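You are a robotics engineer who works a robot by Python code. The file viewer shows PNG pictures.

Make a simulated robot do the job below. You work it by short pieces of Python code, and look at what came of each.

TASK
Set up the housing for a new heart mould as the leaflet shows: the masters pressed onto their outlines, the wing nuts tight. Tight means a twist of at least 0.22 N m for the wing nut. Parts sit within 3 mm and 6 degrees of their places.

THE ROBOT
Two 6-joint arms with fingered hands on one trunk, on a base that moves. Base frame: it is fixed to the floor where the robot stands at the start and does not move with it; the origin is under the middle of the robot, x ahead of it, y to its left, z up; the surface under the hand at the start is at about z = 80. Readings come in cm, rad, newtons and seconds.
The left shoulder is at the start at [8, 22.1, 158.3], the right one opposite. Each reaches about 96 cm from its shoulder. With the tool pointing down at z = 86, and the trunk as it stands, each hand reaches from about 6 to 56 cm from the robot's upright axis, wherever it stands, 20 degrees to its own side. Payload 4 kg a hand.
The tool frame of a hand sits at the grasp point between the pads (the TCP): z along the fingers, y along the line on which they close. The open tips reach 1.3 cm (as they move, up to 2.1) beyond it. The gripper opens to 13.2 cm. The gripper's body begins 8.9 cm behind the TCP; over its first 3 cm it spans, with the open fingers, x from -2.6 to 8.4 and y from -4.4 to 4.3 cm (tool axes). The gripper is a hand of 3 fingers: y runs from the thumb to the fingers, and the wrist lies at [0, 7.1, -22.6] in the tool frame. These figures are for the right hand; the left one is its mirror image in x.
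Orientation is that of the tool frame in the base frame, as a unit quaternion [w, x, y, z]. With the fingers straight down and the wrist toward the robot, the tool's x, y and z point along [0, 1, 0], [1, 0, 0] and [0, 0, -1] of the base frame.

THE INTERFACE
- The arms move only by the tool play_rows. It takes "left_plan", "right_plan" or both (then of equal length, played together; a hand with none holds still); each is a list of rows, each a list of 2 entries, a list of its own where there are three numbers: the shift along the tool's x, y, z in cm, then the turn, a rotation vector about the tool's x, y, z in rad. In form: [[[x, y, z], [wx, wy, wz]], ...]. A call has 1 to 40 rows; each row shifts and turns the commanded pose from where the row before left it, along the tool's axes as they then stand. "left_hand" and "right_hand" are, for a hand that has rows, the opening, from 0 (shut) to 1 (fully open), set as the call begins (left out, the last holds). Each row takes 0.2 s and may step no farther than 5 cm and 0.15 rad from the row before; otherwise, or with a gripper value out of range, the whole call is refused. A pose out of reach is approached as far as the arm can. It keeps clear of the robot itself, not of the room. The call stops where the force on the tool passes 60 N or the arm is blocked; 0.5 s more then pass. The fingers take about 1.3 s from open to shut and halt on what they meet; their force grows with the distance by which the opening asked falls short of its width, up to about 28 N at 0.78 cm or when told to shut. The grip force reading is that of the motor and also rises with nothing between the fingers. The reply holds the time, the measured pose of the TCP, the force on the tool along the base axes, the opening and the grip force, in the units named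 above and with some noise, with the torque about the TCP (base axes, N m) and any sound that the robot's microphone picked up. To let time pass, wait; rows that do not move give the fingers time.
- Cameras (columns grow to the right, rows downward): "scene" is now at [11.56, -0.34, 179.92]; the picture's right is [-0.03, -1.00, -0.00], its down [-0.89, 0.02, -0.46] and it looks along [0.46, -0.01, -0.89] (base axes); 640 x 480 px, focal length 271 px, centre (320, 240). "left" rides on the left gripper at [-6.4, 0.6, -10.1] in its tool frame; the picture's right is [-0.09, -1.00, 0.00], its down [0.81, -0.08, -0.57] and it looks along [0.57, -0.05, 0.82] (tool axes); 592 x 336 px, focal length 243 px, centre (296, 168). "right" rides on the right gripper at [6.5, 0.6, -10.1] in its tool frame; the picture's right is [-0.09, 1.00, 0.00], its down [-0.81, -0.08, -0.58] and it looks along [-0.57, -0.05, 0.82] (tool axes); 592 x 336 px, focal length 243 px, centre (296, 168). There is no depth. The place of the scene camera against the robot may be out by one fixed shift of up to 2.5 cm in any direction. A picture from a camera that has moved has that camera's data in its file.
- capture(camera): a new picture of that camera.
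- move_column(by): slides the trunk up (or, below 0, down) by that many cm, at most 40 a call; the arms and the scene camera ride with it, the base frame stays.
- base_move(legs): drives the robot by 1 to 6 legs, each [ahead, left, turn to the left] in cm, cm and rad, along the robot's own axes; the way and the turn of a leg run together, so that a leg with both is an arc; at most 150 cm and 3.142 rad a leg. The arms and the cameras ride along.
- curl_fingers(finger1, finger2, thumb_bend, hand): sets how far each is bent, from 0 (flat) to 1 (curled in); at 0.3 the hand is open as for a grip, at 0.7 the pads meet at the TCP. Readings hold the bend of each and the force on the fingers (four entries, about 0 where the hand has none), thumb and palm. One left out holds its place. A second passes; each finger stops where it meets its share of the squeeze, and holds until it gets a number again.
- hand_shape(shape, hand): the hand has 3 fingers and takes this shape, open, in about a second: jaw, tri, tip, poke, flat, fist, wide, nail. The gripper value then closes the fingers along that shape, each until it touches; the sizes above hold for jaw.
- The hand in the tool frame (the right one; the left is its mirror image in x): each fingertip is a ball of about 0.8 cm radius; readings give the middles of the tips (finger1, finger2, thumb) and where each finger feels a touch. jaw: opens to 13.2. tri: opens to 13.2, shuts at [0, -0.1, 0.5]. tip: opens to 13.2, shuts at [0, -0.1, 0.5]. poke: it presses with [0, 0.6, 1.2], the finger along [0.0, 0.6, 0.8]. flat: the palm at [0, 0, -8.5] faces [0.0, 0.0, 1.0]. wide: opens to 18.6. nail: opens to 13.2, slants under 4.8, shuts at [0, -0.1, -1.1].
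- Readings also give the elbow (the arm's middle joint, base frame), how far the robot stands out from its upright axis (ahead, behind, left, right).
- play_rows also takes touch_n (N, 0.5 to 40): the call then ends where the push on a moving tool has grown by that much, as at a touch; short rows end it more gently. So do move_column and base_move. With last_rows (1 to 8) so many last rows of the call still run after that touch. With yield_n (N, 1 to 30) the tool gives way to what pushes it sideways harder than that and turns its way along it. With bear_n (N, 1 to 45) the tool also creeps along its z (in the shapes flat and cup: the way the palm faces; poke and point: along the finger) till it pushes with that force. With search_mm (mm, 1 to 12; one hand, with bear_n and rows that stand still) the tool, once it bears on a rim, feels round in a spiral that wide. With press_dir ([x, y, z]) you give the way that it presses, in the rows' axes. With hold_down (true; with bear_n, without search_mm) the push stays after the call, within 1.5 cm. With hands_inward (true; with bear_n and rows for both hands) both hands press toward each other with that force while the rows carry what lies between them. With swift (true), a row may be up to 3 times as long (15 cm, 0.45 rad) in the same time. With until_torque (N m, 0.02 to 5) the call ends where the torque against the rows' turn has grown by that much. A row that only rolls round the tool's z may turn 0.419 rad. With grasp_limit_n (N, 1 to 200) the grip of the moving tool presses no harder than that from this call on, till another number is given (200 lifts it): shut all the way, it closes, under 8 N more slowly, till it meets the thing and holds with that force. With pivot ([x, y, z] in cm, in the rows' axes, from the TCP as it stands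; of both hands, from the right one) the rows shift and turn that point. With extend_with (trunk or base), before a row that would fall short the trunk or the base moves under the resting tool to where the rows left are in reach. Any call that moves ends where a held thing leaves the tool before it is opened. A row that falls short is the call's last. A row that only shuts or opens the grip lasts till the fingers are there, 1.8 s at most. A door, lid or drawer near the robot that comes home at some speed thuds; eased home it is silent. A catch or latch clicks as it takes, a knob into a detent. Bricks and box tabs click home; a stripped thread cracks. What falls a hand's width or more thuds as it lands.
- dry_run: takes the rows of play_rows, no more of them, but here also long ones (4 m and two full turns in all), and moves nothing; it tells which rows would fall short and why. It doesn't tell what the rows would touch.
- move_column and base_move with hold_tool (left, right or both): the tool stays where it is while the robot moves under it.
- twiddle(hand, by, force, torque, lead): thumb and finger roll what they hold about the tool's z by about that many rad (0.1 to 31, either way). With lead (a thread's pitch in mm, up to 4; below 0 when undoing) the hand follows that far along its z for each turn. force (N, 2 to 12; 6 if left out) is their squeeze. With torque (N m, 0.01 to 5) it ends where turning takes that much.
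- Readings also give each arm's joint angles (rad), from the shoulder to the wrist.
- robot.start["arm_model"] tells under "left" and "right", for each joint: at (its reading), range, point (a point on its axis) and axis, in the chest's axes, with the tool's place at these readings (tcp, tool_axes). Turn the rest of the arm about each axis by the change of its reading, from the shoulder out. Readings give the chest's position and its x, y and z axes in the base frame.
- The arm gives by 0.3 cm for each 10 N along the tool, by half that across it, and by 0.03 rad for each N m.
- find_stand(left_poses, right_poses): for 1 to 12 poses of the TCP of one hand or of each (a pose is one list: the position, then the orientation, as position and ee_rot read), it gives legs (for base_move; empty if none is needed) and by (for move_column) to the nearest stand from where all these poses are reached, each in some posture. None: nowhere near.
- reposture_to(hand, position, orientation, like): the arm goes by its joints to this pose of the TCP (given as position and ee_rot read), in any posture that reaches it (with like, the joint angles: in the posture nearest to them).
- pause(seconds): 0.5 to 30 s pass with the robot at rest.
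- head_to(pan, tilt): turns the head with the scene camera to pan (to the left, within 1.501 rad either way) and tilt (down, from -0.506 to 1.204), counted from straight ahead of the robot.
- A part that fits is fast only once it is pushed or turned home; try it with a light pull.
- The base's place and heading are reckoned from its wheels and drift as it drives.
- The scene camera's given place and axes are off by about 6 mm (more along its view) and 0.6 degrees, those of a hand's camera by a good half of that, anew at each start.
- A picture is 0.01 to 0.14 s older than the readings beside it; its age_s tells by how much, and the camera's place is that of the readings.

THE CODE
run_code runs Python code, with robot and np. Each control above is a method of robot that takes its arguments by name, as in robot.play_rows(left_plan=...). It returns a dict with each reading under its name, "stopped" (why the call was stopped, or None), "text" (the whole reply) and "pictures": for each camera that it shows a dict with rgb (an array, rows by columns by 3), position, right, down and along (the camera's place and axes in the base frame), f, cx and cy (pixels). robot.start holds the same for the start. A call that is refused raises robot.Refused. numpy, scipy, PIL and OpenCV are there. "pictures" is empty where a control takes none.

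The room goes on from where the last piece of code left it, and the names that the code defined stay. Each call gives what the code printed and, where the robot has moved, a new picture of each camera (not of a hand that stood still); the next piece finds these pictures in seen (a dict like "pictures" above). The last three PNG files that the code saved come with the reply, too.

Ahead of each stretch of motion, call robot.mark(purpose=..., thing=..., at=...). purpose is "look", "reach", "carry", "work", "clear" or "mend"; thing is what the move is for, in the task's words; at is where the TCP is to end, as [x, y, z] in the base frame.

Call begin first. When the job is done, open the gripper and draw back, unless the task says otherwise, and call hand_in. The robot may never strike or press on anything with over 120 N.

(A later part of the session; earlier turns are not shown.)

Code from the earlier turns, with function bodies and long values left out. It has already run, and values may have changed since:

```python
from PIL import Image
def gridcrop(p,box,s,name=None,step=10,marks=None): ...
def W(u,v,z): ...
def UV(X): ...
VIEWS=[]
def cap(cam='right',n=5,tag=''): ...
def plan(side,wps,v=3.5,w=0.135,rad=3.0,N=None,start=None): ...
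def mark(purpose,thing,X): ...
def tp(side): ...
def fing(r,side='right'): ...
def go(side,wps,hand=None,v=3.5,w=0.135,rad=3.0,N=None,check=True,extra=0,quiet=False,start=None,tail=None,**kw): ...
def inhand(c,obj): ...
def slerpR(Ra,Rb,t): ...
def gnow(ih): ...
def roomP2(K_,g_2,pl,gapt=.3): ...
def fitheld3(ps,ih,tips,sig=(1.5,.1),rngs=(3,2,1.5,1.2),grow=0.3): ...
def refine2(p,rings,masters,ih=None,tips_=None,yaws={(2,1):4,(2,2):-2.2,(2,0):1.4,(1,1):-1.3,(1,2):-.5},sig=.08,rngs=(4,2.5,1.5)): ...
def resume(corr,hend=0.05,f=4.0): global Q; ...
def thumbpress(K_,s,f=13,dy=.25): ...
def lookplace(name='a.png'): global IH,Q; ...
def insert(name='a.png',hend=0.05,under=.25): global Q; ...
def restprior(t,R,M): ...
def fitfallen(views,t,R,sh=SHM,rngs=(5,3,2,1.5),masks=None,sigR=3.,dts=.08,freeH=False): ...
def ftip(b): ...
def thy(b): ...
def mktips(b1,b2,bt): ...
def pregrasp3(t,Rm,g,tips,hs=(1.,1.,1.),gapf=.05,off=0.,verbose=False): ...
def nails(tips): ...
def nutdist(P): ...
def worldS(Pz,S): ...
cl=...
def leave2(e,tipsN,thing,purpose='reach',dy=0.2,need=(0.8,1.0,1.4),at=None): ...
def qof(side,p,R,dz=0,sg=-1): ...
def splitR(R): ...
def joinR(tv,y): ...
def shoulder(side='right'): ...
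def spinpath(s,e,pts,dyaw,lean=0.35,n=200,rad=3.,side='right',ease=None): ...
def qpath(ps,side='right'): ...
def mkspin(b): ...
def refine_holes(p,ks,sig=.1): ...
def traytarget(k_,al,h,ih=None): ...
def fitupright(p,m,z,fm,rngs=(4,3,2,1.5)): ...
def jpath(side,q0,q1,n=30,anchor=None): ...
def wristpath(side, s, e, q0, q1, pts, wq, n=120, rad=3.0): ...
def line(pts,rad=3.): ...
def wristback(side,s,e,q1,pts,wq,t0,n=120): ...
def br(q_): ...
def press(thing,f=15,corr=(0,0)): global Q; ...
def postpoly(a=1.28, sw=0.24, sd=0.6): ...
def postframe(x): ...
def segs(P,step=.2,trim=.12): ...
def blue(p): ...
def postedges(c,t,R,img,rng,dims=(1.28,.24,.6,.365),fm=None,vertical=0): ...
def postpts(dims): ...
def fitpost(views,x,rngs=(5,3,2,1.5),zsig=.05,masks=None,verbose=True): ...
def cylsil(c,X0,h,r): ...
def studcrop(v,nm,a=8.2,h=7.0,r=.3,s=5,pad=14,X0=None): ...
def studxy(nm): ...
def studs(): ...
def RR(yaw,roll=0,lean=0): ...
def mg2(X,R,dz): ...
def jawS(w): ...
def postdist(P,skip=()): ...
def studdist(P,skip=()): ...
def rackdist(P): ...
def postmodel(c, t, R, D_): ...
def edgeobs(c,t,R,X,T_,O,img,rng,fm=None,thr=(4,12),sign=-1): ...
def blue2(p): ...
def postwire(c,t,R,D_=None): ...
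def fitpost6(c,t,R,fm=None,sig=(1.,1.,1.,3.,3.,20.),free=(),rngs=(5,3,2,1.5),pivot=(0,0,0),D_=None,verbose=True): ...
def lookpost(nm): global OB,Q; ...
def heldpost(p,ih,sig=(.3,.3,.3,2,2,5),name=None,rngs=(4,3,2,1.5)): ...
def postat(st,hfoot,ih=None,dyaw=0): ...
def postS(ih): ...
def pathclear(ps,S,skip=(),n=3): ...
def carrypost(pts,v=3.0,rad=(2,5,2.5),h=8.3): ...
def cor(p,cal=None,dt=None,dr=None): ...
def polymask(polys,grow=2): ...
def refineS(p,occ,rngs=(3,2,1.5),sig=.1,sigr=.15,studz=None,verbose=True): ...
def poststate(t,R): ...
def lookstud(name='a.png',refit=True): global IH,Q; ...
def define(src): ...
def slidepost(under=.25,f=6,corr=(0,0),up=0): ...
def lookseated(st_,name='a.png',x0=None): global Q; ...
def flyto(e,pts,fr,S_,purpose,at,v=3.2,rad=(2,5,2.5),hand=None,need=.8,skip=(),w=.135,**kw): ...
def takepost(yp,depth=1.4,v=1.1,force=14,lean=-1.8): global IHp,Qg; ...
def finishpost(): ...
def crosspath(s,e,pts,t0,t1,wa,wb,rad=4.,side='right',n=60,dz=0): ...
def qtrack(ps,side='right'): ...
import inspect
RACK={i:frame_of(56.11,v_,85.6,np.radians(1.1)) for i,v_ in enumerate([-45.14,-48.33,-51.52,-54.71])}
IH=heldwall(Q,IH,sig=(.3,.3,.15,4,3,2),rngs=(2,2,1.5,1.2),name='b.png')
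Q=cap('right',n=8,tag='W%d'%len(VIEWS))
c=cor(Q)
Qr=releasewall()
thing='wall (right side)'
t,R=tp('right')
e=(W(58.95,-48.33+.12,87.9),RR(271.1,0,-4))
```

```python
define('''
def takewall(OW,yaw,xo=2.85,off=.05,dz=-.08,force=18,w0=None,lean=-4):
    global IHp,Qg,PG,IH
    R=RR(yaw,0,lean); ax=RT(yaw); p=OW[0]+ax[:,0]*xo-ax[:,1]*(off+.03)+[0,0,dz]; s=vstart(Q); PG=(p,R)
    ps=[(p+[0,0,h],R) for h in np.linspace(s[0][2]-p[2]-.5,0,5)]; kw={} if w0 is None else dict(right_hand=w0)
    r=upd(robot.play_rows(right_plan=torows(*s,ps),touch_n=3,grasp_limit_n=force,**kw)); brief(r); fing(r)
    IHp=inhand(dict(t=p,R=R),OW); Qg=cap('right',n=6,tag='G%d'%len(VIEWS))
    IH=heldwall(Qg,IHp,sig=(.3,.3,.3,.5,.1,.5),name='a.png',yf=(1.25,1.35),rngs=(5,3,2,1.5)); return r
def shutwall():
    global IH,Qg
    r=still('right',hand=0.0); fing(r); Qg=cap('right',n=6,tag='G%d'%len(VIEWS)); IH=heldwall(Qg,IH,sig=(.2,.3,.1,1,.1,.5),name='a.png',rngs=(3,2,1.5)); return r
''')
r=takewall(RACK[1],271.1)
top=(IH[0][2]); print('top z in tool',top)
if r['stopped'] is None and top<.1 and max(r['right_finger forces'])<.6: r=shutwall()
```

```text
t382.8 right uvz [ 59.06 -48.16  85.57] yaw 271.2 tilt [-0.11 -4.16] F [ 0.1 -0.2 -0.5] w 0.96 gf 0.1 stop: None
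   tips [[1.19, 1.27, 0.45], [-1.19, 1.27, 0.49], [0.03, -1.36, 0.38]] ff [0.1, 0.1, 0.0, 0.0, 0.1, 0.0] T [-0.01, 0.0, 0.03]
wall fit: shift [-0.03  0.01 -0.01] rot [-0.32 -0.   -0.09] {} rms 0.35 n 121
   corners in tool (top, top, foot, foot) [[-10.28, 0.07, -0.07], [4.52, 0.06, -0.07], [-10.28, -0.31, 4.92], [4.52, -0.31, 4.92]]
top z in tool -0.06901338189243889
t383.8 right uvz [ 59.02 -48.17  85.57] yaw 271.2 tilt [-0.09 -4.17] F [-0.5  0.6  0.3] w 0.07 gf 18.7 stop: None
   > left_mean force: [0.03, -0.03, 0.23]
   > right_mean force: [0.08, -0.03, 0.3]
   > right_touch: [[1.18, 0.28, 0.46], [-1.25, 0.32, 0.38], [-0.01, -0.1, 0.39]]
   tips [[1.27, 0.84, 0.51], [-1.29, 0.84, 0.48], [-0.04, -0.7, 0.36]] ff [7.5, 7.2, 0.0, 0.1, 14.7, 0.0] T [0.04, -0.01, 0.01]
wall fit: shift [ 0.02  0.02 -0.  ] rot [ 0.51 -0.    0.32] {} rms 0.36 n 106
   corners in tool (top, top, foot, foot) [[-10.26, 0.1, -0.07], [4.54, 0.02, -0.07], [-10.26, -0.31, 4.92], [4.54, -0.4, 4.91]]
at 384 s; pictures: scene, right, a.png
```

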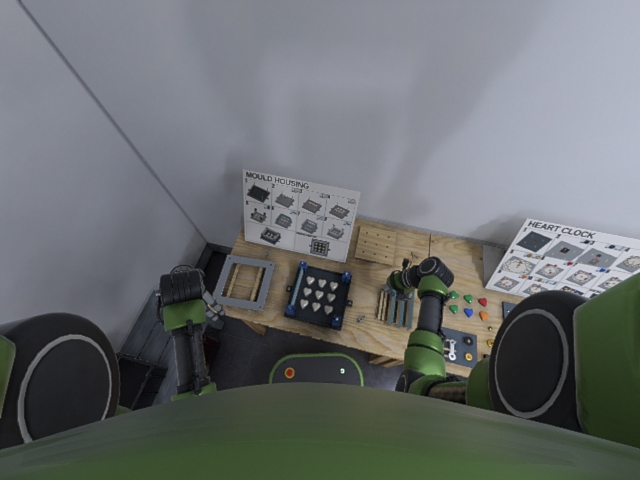

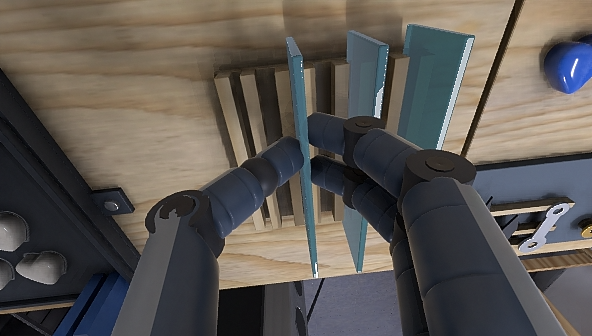

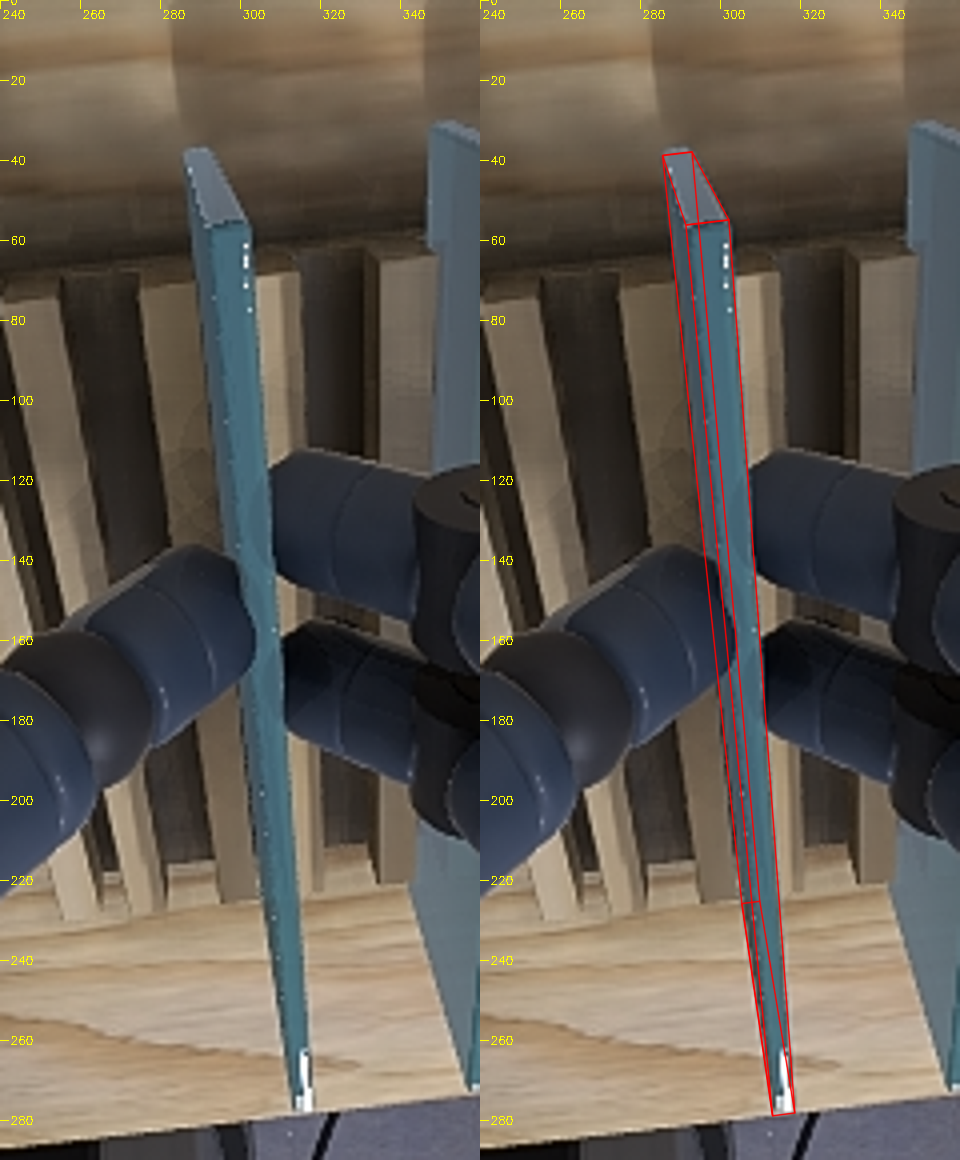

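```python
sd='R'
s=tp('right'); e=wallat(sd,2.7,3); print(UV(e[0]), np.linalg.norm(slotpt('FR','BR')-slotpt('BR','FR')))
wps=[(s[0]+[0,0,2.8],s[1]),(s[0]+[0,0,9.5]+W(-.5,3,0),slerpR(s[1],e[1],.3)),(e[0]+W(0,-4,0.3),e[1]),e]
s0,ps,rows=plan('right',wps,v=2.8,rad=[1,4,1],start=s)
cl=pathclear([s]+ps,np.vstack([jawS(.1),wallS(IH)])); print(len(ps),cl,min(round(float(qof('right',*p_,sg=-1)[1]),2) for p_ in ps)); assert cl[0]>.4
mark('carry',thing,wallat(sd,-5)[0])
r=go('right',wps,v=2.8,rad=[1,4,1],start=s); fing(r)
lookwall(posts=True,sig=(.2,.3,.05,3,.5,2),rngs=(3,2,1.5,1.2))
```

```text
[ 56.25510373 -30.23577418  94.53746477] 15.014568631411697
11 [ 0.4  2.5 11.8 -0.8] 0.37
Traceback (most recent call last):
  File "code240", line 5, in <module>
    cl=pathclear([s]+ps,np.vstack([jawS(.1),wallS(IH)])); print(len(ps),cl,min(round(float(qof('right',*p_,sg=-1)[1]),2) for p_ in ps)); assert cl[0]>.4
                                                                                                                                                ^^^^^^^^
AssertionError
at 384 s; pictures: none, as the robot has not moved
```

```python
e=wallat(sd,2.9,3)
wps=[(s[0]+[0,0,2.8],s[1]),(s[0]+[0,0,9.6]+W(-.5,3,0),slerpR(s[1],e[1],.3)),(e[0]+W(0,-4,0.3),e[1]),e]
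s0,ps,rows=plan('right',wps,v=2.8,rad=[1,4,1],start=s)
cl=pathclear([s]+ps,np.vstack([jawS(.1),wallS(IH)])); print(len(ps),cl); assert cl[0]>.4
mark('carry',thing,wallat(sd,-5)[0])
r=go('right',wps,v=2.8,rad=[1,4,1],start=s); fing(r)
lookwall(posts=True,sig=(.2,.3,.05,3,.5,2),rngs=(3,2,1.5,1.2))
```

```text
11 [ 0.6  2.7 11.9 -0.8]
t386.5 right uvz [ 56.42 -30.36  94.79] yaw 270.5 tilt [-3.07 -4.7 ] F [-1.3 -0.2 -0.4] w 0.08 gf 17.9 stop: None
   > right_touch: [[1.13, 0.32, 0.49], [-1.22, 0.3, 0.47], [-0.08, -0.15, 0.41]]
   tips [[1.27, 0.84, 0.51], [-1.29, 0.84, 0.48], [-0.04, -0.7, 0.36]] ff [8.2, 7.9, 0.1, 0.0, 16.1, 0.1] T [-0.01, 0.02, 0.0]
wall fit: shift [ 0.01 -0.   -0.03] rot [ 0.71 -0.46  0.16] {} rms 0.24 n 105
   corners in tool (top, top, foot, foot) [[-10.25, 0.13, 0.04], [4.54, 0.02, -0.08], [-10.21, -0.35, 5.02], [4.58, -0.46, 4.89]]
view fit: masters 194 studs 0 all 199 rms 0.16 dt [-0.18 -0.05 -0.08] dr [-0.04  0.06  0.01]
post fit: shift [-0.04 -0.02  0.  ] rot [ 0.   0.  -0.6] {} rms 0.13 n 28
post fit: shift [-0.03 -0.01  0.  ] rot [0.  0.  0.3] {} rms 0.10 n 30
near foot [ 0.03 -0.1   2.86] far foot [ 0.05 -0.06  3.56] near top [ 0.27 -0.17  7.86] far top [ 0.28 -0.13  8.56]
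at 387 s; pictures: scene, right, a.png
```

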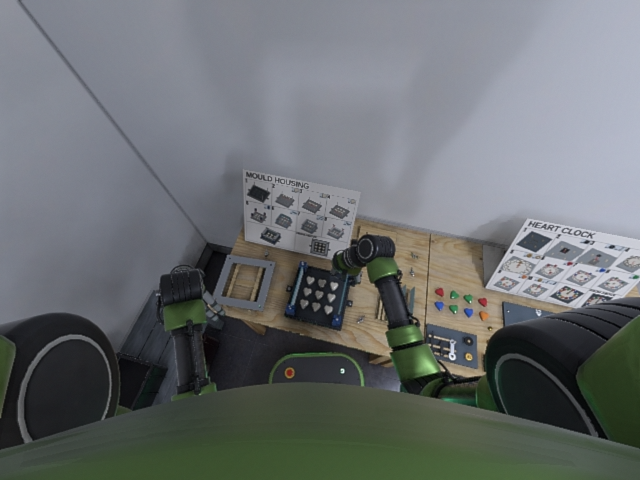

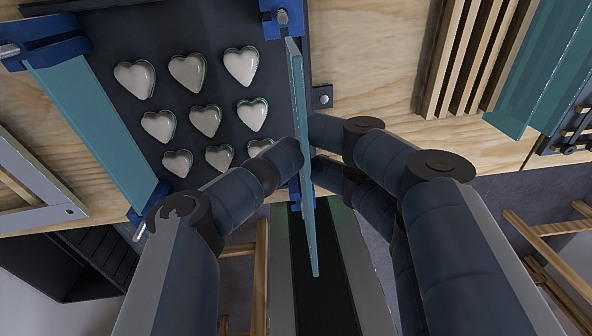

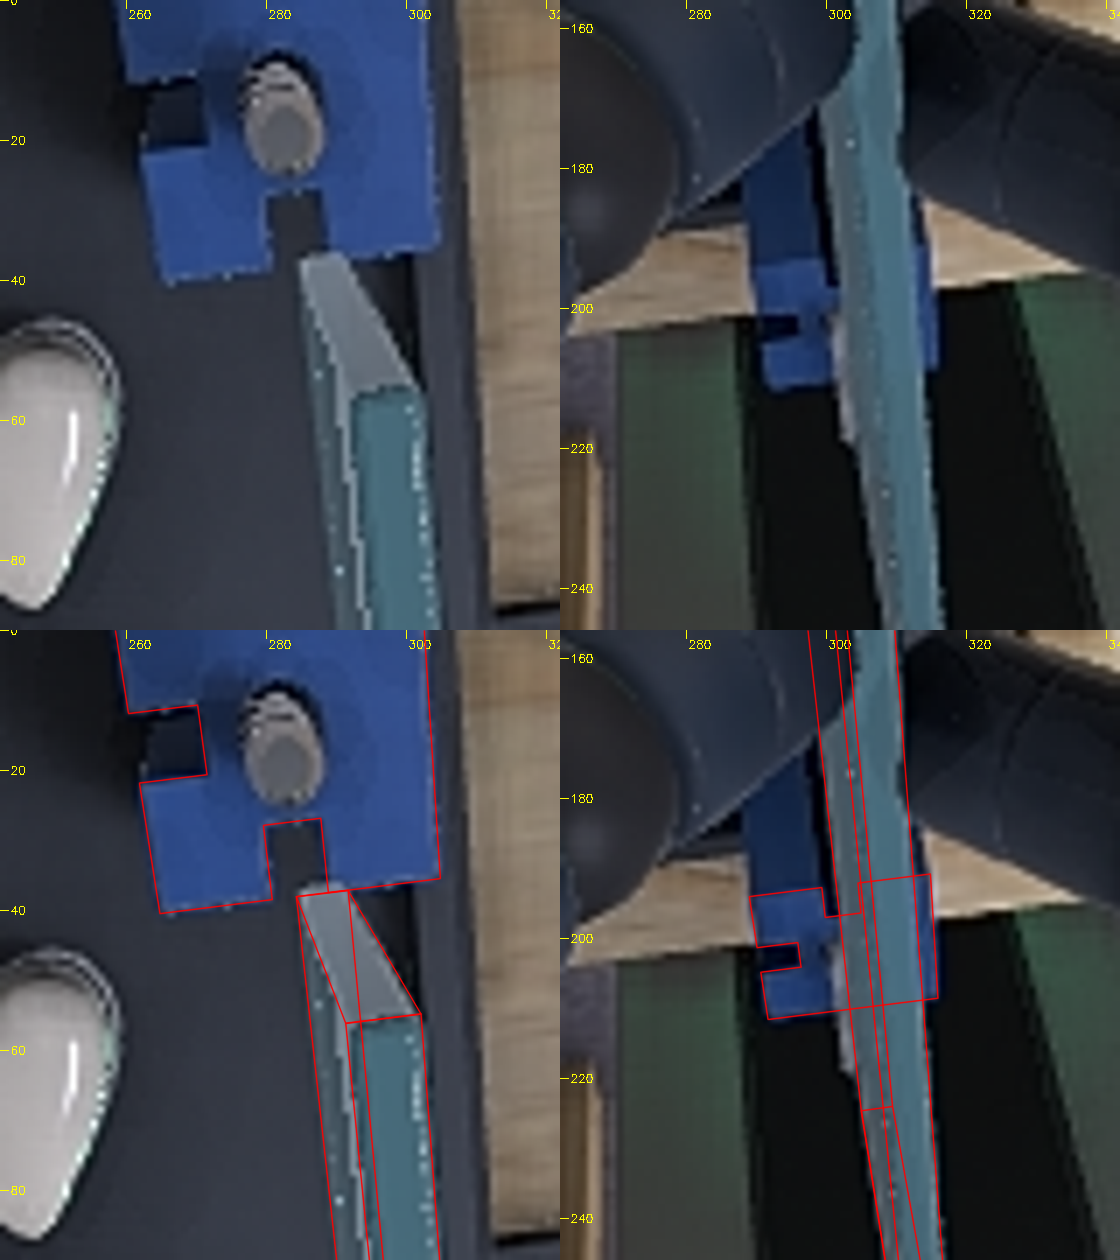

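```python
src=inspect.getsource(lookwall).replace("sig=(.3,.3,.15,4,3,2)","sig=(.2,.3,.05,3,.5,2)"); define(src)
r=wallmove(.2,3.0,dx=-.1,dyn=-.02,dyf=-.01,v=.7,f=3)
```

```text
t388.1 right uvz [ 56.28 -30.09  92.16] yaw 270.4 tilt [-2.97 -5.05] F [-0.4  0.6 -0.3] w 0.08 gf 17.2 stop: None
   > right_touch: [[1.19, 0.34, 0.51], [-1.11, 0.36, 0.39], [-0.07, -0.07, 0.41]]
   tips [[1.27, 0.84, 0.51], [-1.18, 0.76, 0.42], [-0.04, -0.7, 0.36]] ff [8.2, 9.0, 0.0, 0.1, 17.1, 0.1] T [0.01, 0.0, 0.01]
wall fit: shift [-0.01 -0.01 -0.01] rot [-2.34  0.78 -0.74] {} rms 0.43 n 101
   corners in tool (top, top, foot, foot) [[-10.26, 0.0, -0.1], [4.54, 0.06, -0.01], [-10.29, -0.27, 4.9], [4.51, -0.22, 4.98]]
view fit: masters 217 studs 0 all 222 rms 0.19 dt [-0.17 -0.18 -0.11] dr [-0.03  0.06  0.07]
post fit: shift [0.   0.01 0.  ] rot [ 0.  -0.   0.5] {} rms 0.16 n 57
post fit: shift [-0.01  0.03  0.  ] rot [0. 0. 0.] {} rms 0.14 n 31
near foot [-0.16 -0.24  0.15] far foot [-0.13 -0.02  1.02] near top [ 0.14 -0.07  5.14] far top [0.17 0.15 6.01]
at 388 s; pictures: scene, right, a.png
```

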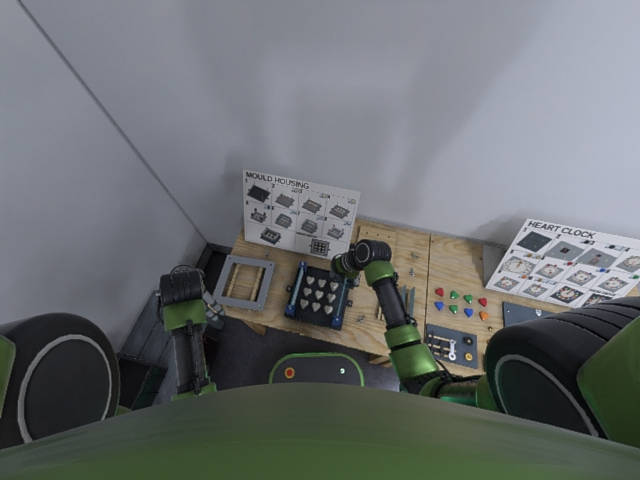

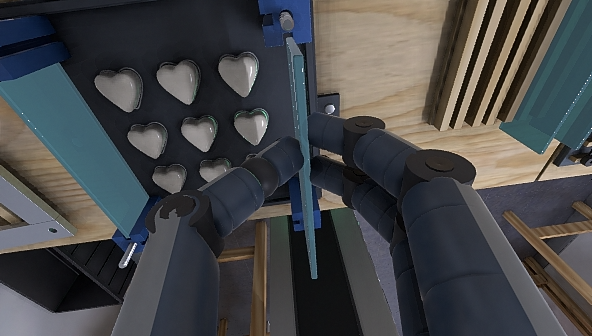

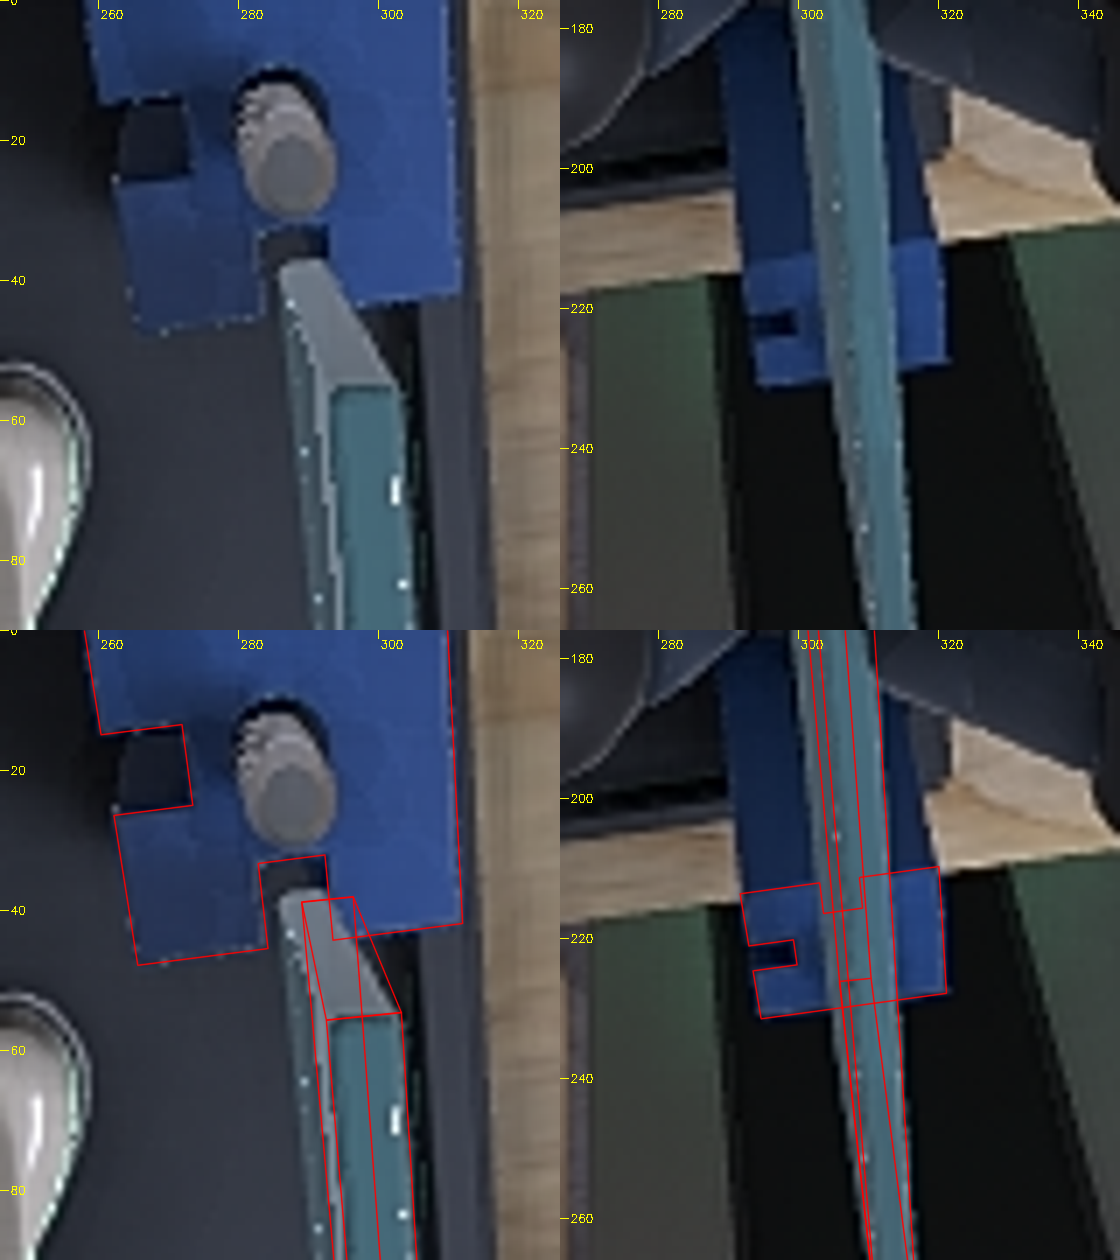

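```python
src=inspect.getsource(coledge).replace("np.tile(np.array(prior,float),(len(pts),1))","np.array(prior,float)-np.stack([samp(im,pts+n*(rng+.5)) for im in ch],-1)"); define(src)
src=inspect.getsource(fitwall).replace("prior=(-1,.4,.6) if rng>2","prior=(80,115,128) if rng>1.6"); define(src)
src=inspect.getsource(wallobs).replace("    return F,n,e,w","    return F,n,e,w*np.where(T_[:,1]>.5,2.5,1)"); define(src)
IH0=heldwall(VIEWS[-2],inhand(dict(t=PG[0],R=PG[1]),RACK[1]),sig=(.3,.3,.05,3,.5,2),rngs=(3,2,1.5,1.2))
IH=heldwall(Q,IH0,sig=(.2,.3,.05,3,.5,2),rngs=(3,2,1.5,1.2),name='b.png'); c=cor(Q); print(wallstate(c['t'],c['R']))
```

```text
wall fit: shift [ 0.01  0.04 -0.02] rot [ 0.91 -0.53  0.41] {} rms 0.24 n 105
   corners in tool (top, top, foot, foot) [[-10.24, 0.13, 0.04], [4.56, 0.01, -0.1], [-10.19, -0.35, 5.02], [4.6, -0.47, 4.87]]
wall fit: shift [-0.01  0.01  0.02] rot [-0.31  0.61 -0.64] {} rms 0.23 n 105
   corners in tool (top, top, foot, foot) [[-10.24, 0.02, -0.1], [4.56, 0.05, -0.08], [-10.25, -0.44, 4.88], [4.55, -0.4, 4.9]]
near foot [-0.11 -0.04  0.21] far foot [-0.09  0.15  1.02] near top [ 0.16 -0.05  5.2 ] far top [0.18 0.13 6.01]
at 388 s; pictures: b.png
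```

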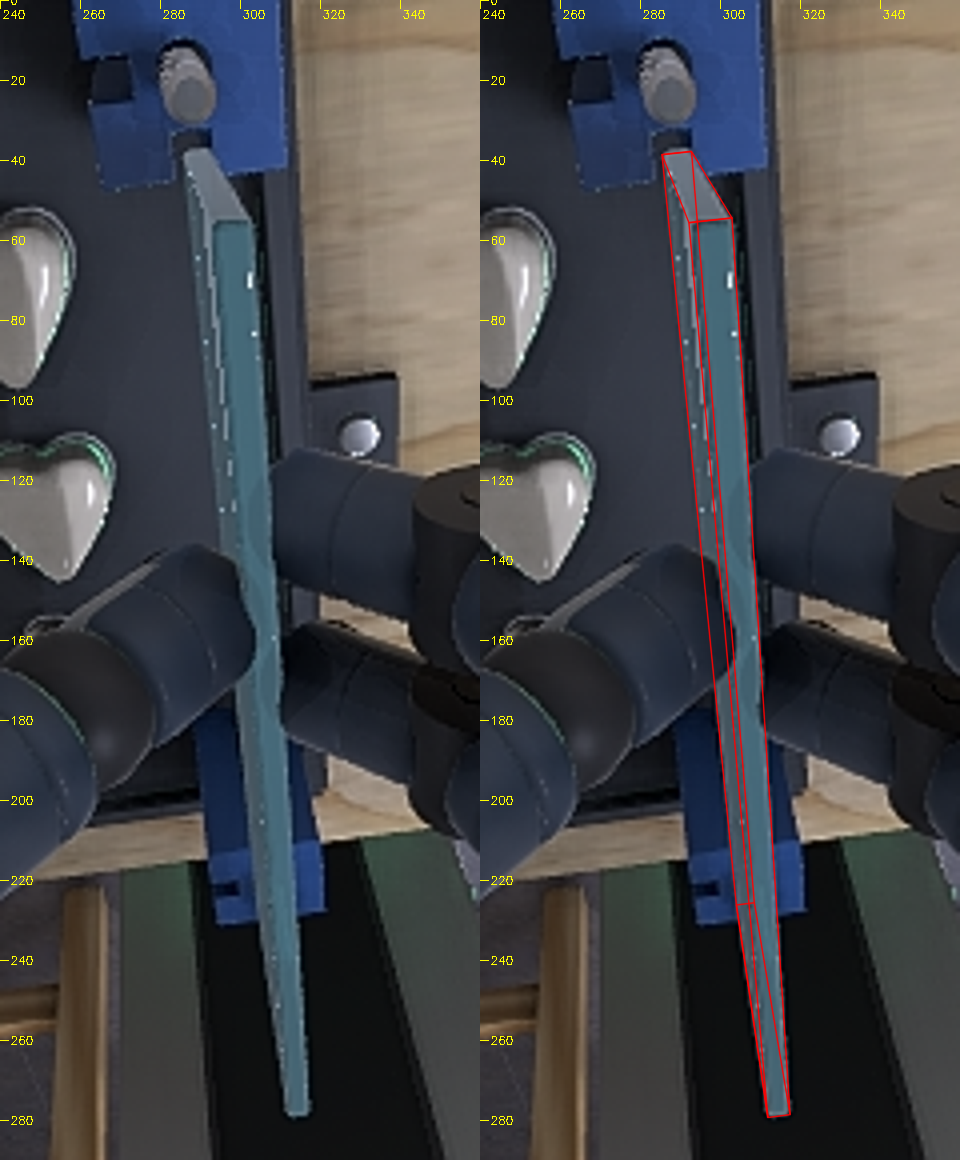

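```python
r=wallpath([(1,.1,3.1,-.08,0,.02),(3,-.55,3.1,-.02,0,.02)])
```

```text
t389.3 right uvz [ 56.27 -30.16  91.35] yaw 271.6 tilt [-2.83 -5.57] F [ 1.2 -0.3  0.1] w 0.09 gf 17.1 stop: None
   > right_touch: [[1.16, 0.32, 0.46], [-1.19, 0.29, 0.46], [-0.01, -0.19, 0.44]]
   tips [[1.27, 0.84, 0.51], [-1.18, 0.76, 0.42], [-0.04, -0.7, 0.36]] ff [8.4, 8.7, 0.1, 0.1, 17.2, 0.0] T [-0.03, -0.02, 0.01]
wall fit: shift [-0.   -0.   -0.02] rot [ 0.    0.09 -0.02] {} rms 0.24 n 105
   corners in tool (top, top, foot, foot) [[-10.25, 0.02, -0.1], [4.55, 0.05, -0.05], [-10.26, -0.44, 4.88], [4.54, -0.4, 4.93]]
view fit: masters 217 studs 0 all 224 rms 0.20 dt [-0.09 -0.14 -0.1 ] dr [-0.05  0.07 -0.11]
post fit: shift [ 0.02 -0.02  0.  ] rot [0.  0.  0.5] {} rms 0.17 n 59
post fit: shift [ 0.01 -0.02  0.01] rot [ 0.  0. -0.] {} rms 0.20 n 31
near foot [-0.07 -0.04 -0.6 ] far foot [-0.05 -0.09  0.23] near top [ 0.21 -0.    4.39] far top [ 0.23 -0.06  5.22]
at 389 s; pictures: scene, right, a.png
```

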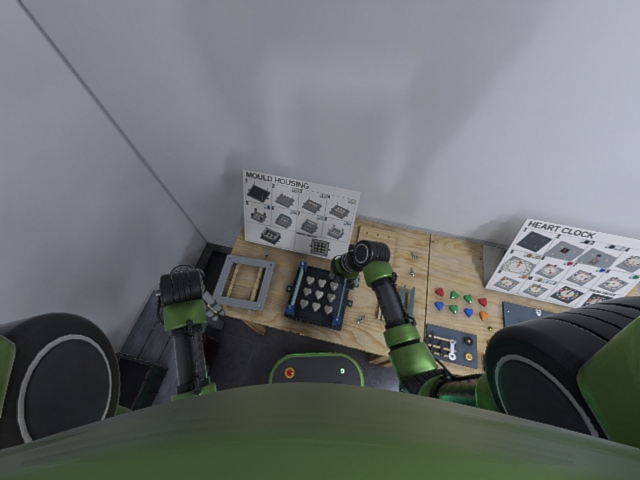

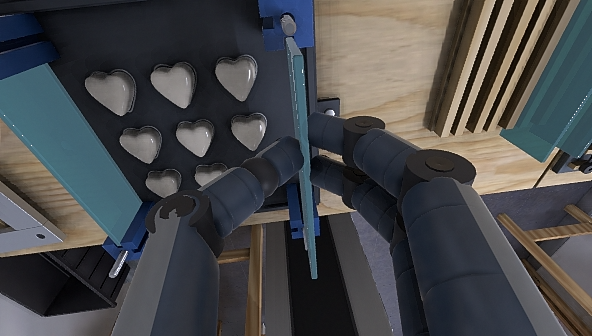

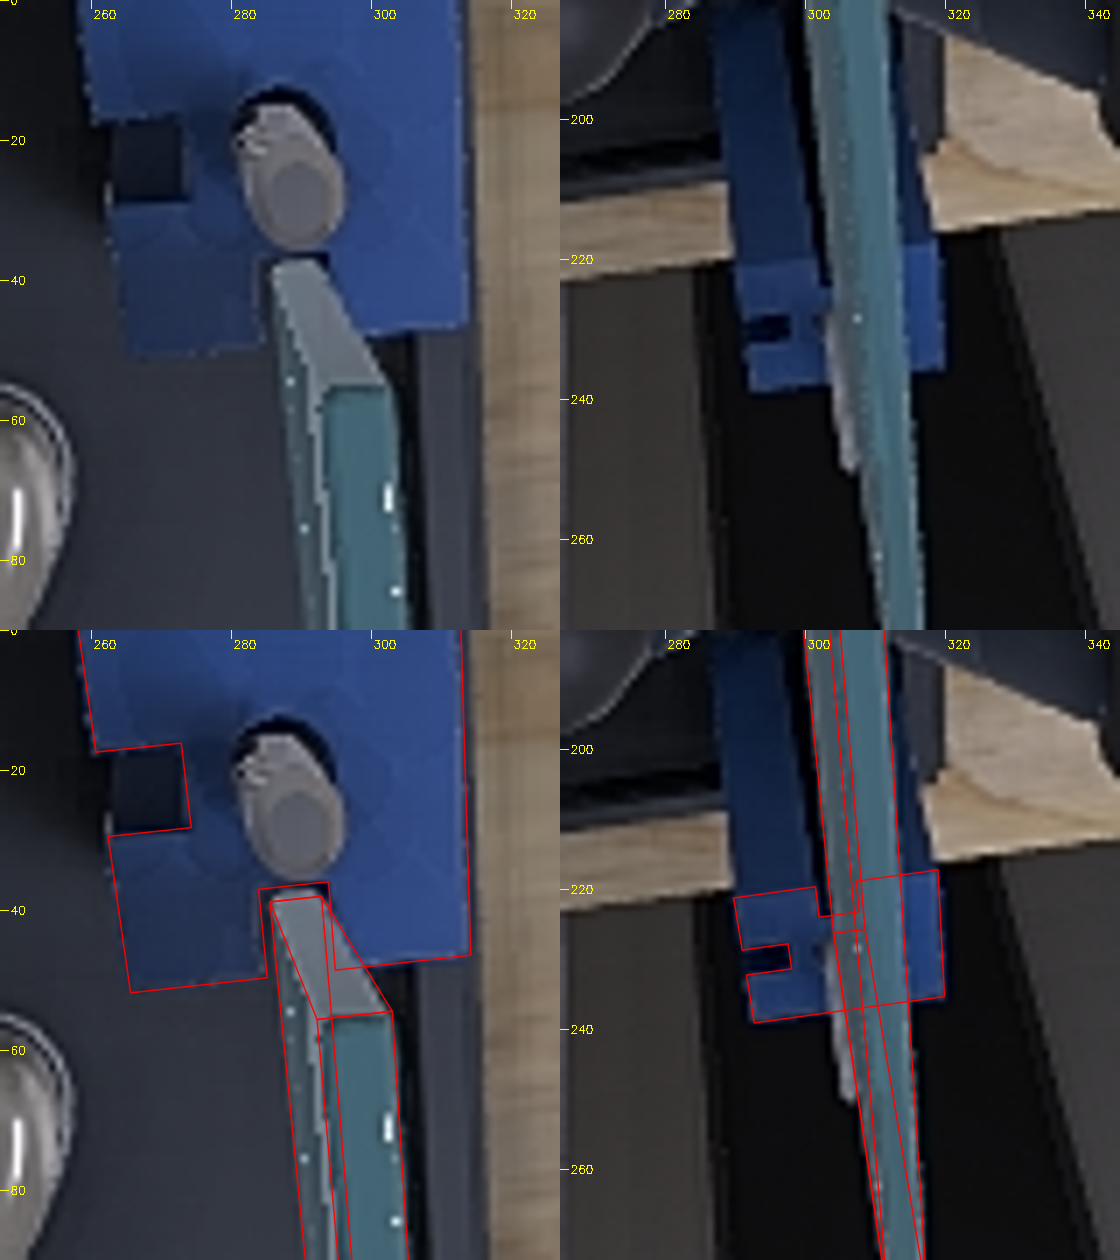

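```python
r=wallpath([(2,-.62,3.1,.02,-.01,-.015),(3,-.75,1.2,.02,-.01,-.015)])
```

```text
t390.9 right uvz [ 56.31 -30.22  91.07] yaw 270.8 tilt [-1.06 -5.09] F [-0.7 -0.6  0.3] w 0.15 gf 17.9 stop: None
   > right_touch: [[1.24, 0.2, 0.38], [-1.22, 0.22, 0.39], [-0.01, -0.14, 0.38]]
   tips [[1.27, 0.84, 0.51], [-1.18, 0.76, 0.42], [-0.03, -0.85, 0.32]] ff [8.7, 8.3, 0.1, 0.0, 16.9, 0.0] T [0.01, -0.01, -0.01]
wall fit: shift [ 0.    0.02 -0.02] rot [ 0.02 -0.28  0.4 ] {} rms 0.22 n 106
   corners in tool (top, top, foot, foot) [[-10.25, 0.06, -0.03], [4.55, -0.01, -0.06], [-10.24, -0.4, 4.95], [4.56, -0.46, 4.92]]
view fit: masters 208 studs 0 all 215 rms 0.20 dt [-0.19 -0.11 -0.14] dr [-0.09  0.09  0.03]
post fit: shift [-0.01  0.01  0.  ] rot [ 0.   0.  -0.5] {} rms 0.16 n 62
post fit: shift [ 0.01 -0.03  0.  ] rot [-0.   0.   0.1] {} rms 0.17 n 32
near foot [ 0.04 -0.02 -0.78] far foot [ 0.04 -0.05 -0.49] near top [ 0.14 -0.02  4.22] far top [ 0.14 -0.05  4.51]
at 391 s; pictures: scene, right, a.png
```

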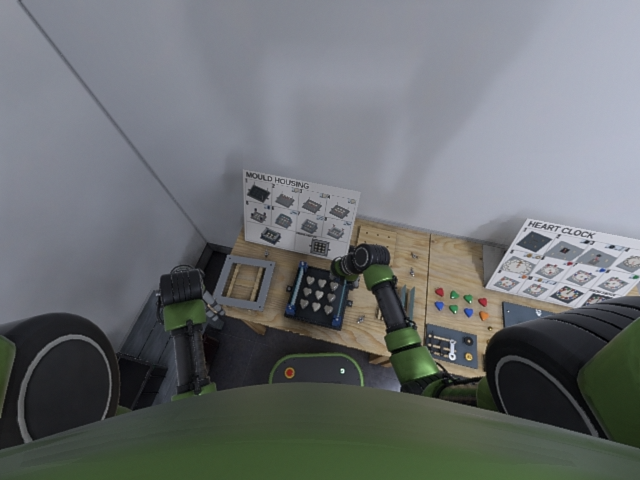

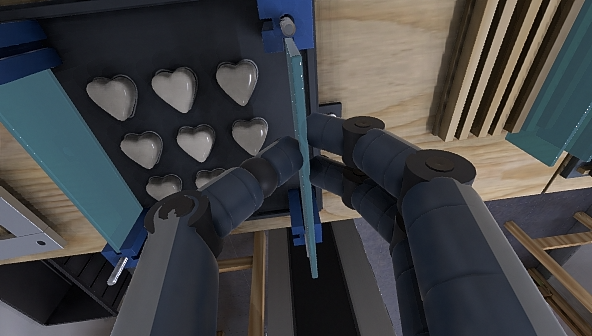

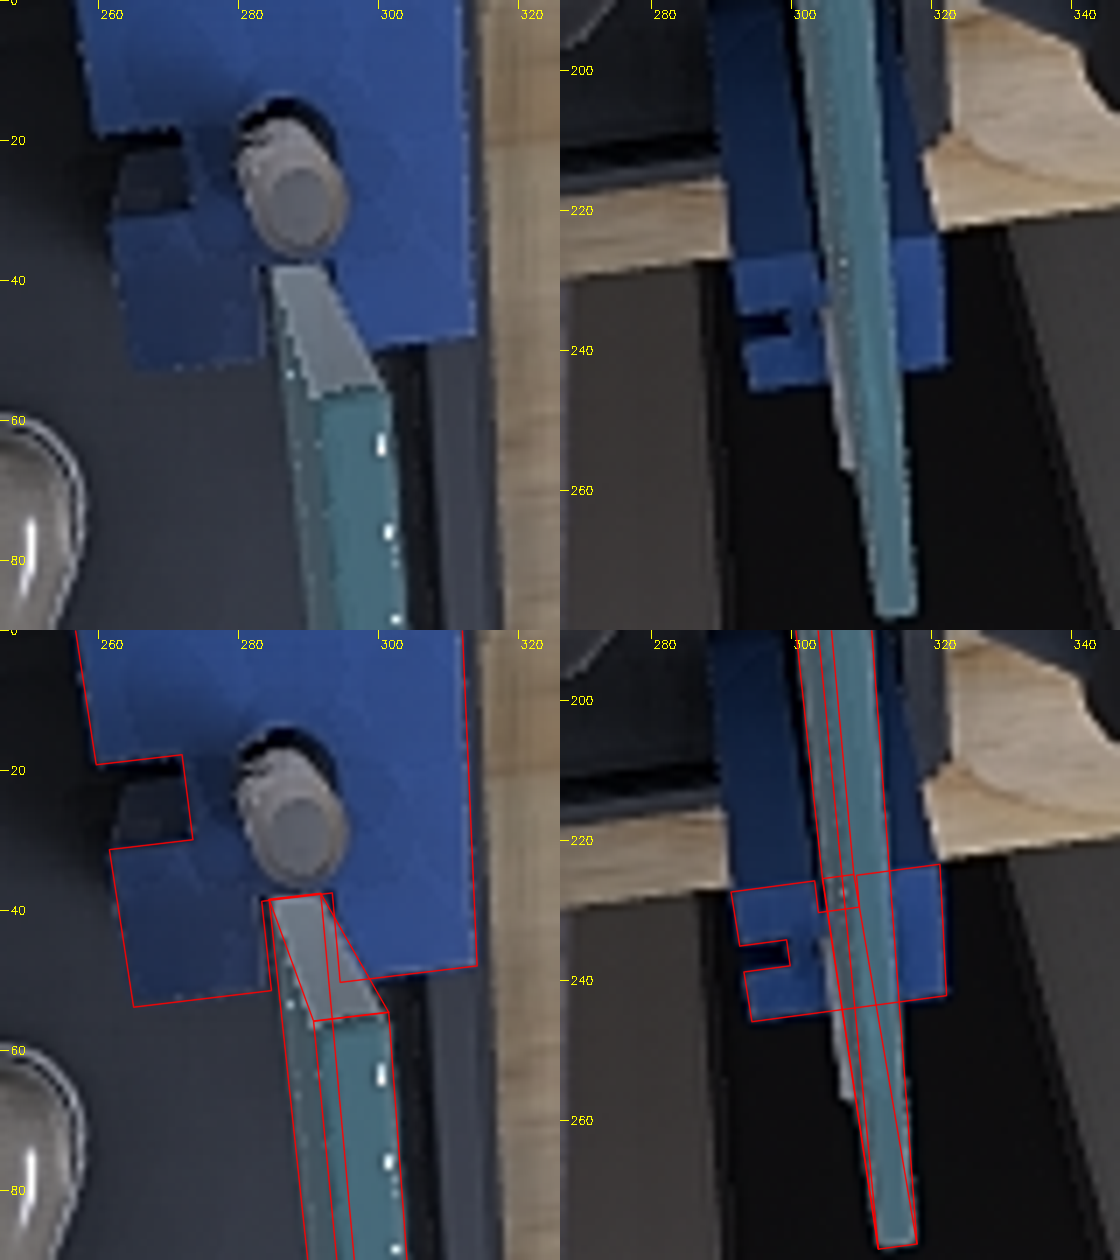

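```python
define('''
def walldown(name='a.png'):
    global Q
    r=wallpath([(2,-1.7,.3,0,0,0),(6,-4.6,.1,-.04,-.03,-.03),(3,-5.15,.1,-.04,-.03,-.03)],f=4,look=False)
    Q=cap('right',n=6,tag='W%d'%len(VIEWS)); Q['dt']=W(-.17,-.1,-.08); c=cor(Q); print(wallstate(c['t'],c['R']))
    Image.fromarray(np.hstack([gridcrop(Q,(250,10,350,110),7,None,step=20),gridcrop(Q,(265,220,365,320),7,None,step=20)])).save(name); return r
''')
r=walldown()
```

```text
t393.5 right uvz [ 56.13 -30.21  86.66] yaw 270.7 tilt [-0.08 -4.88] F [-0.1  0.7 -0.7] w 0.15 gf 17.4 stop: None
   > right_touch: [[1.13, 0.21, 0.41], [-1.21, 0.18, 0.44], [0.01, -0.17, 0.48]]
   tips [[1.27, 0.84, 0.51], [-1.18, 0.76, 0.42], [-0.03, -0.85, 0.32]] ff [8.6, 8.3, 0.1, 0.0, 16.9, 0.1] T [0.01, 0.03, 0.03]
near foot [-0.03  0.02 -5.05] far foot [-0.03 -0.01 -5.04] near top [-0.02 -0.01 -0.05] far top [-0.02 -0.03 -0.04]
at 393 s; pictures: scene, right, a.png
```

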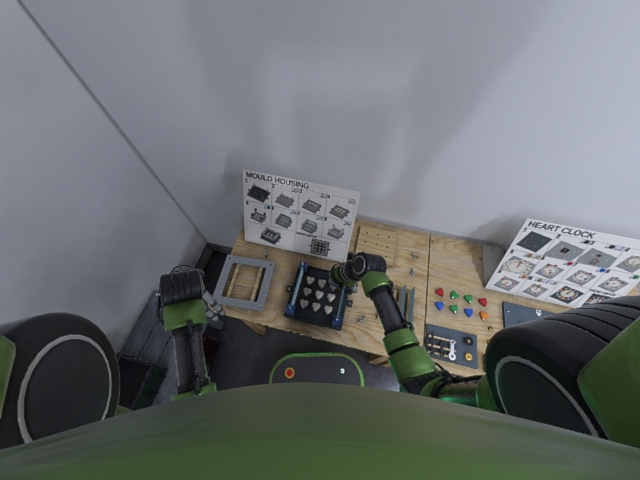

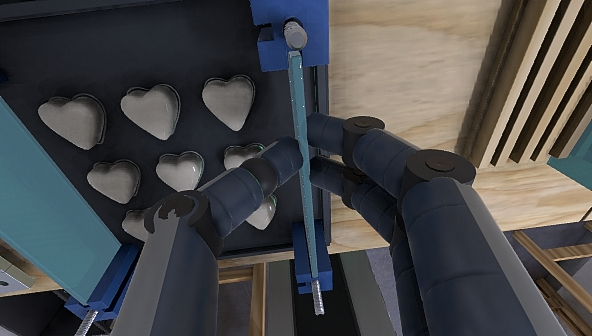

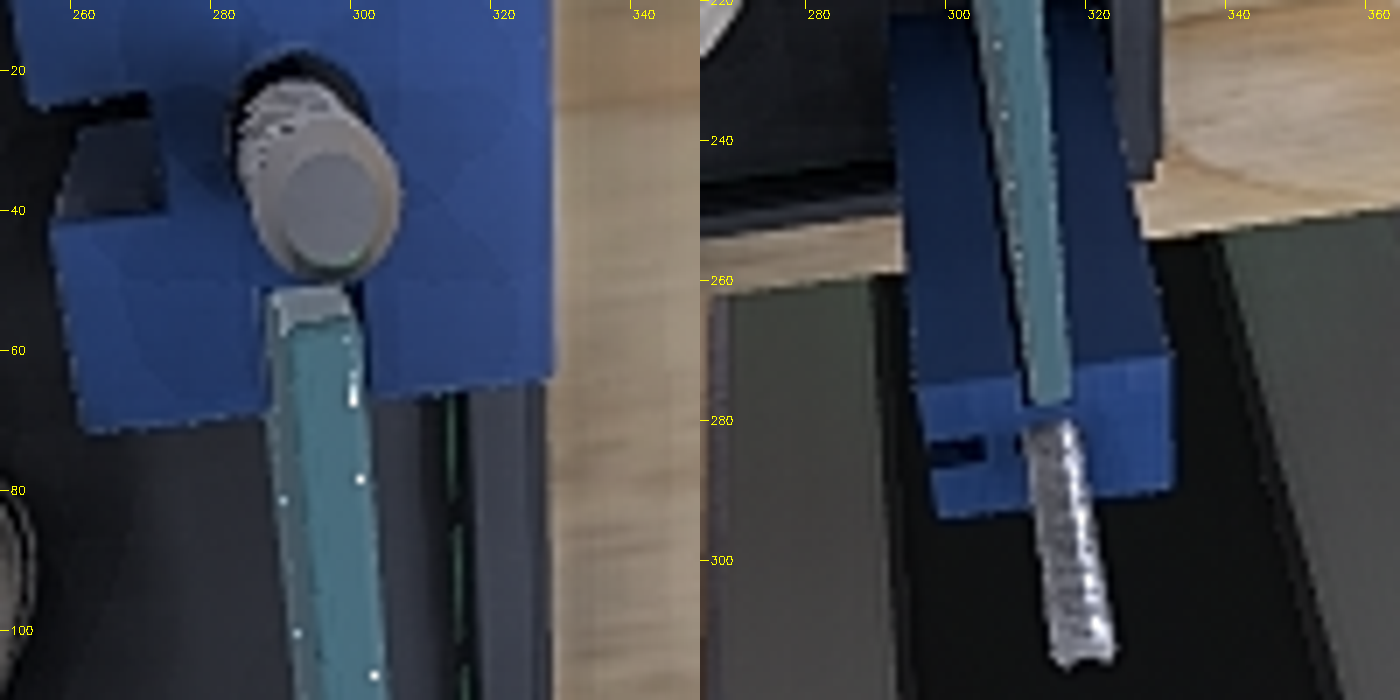

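```python
Qr=releasewall()
Image.fromarray(np.hstack([gridcrop(Qr,(250,10,350,110),7,None,step=20),gridcrop(Qr,(265,220,365,320),7,None,step=20)])).save('b.png')
thing='wall (front)'; t,R=tp('right')
e=(W(59.0,-51.55+.1,87.9),RR(271.1,0,-4))
r=flyto(e,[t+[0,0,3.0],W(58.8,-49,89.4)],[0,1],jawS(1.0),'reach',W(58.9,-51.55,85.5),rad=(1.2,1.5),need=.8)
lookrack(2)
```

```text
t394.9 right uvz [ 56.14 -30.2   86.69] yaw 270.7 tilt [-0.08 -4.87] F [ 0.4 -0.5 -0.9] w 1.04 gf 0.1 stop: None
   > left_mean force: [0.08, -0.05, -0.02]
   > right_mean force: [0.09, -0.07, -0.21]
   tips [[1.16, 1.31, 0.56], [-1.18, 1.17, 0.54], [-0.04, -1.31, 0.41]] ff [0.0, 0.1, 0.0, 0.0, 0.0, 0.0] T [-0.01, 0.01, -0.03]
10 clear stud/post/leaf/rack [ 3.1  1.9 12.4  1. ] ends [ 3.1  1.9 12.1  1. ] margin 0.4
t397.4 right uvz [ 59.09 -51.32  88.12] yaw 271.2 tilt [-0.2  -4.47] F [-1.2 -0.6  0. ] w 1.08 gf 0.1 stop: None
wall fit: shift [ 0.12 -0.06 -0.05] rot [ 0.5  -0.01  0.12] {} rms 0.25 n 119
[ 56.23 -51.58  85.55]
at 397 s; pictures: scene, right, b.png, a.png
```

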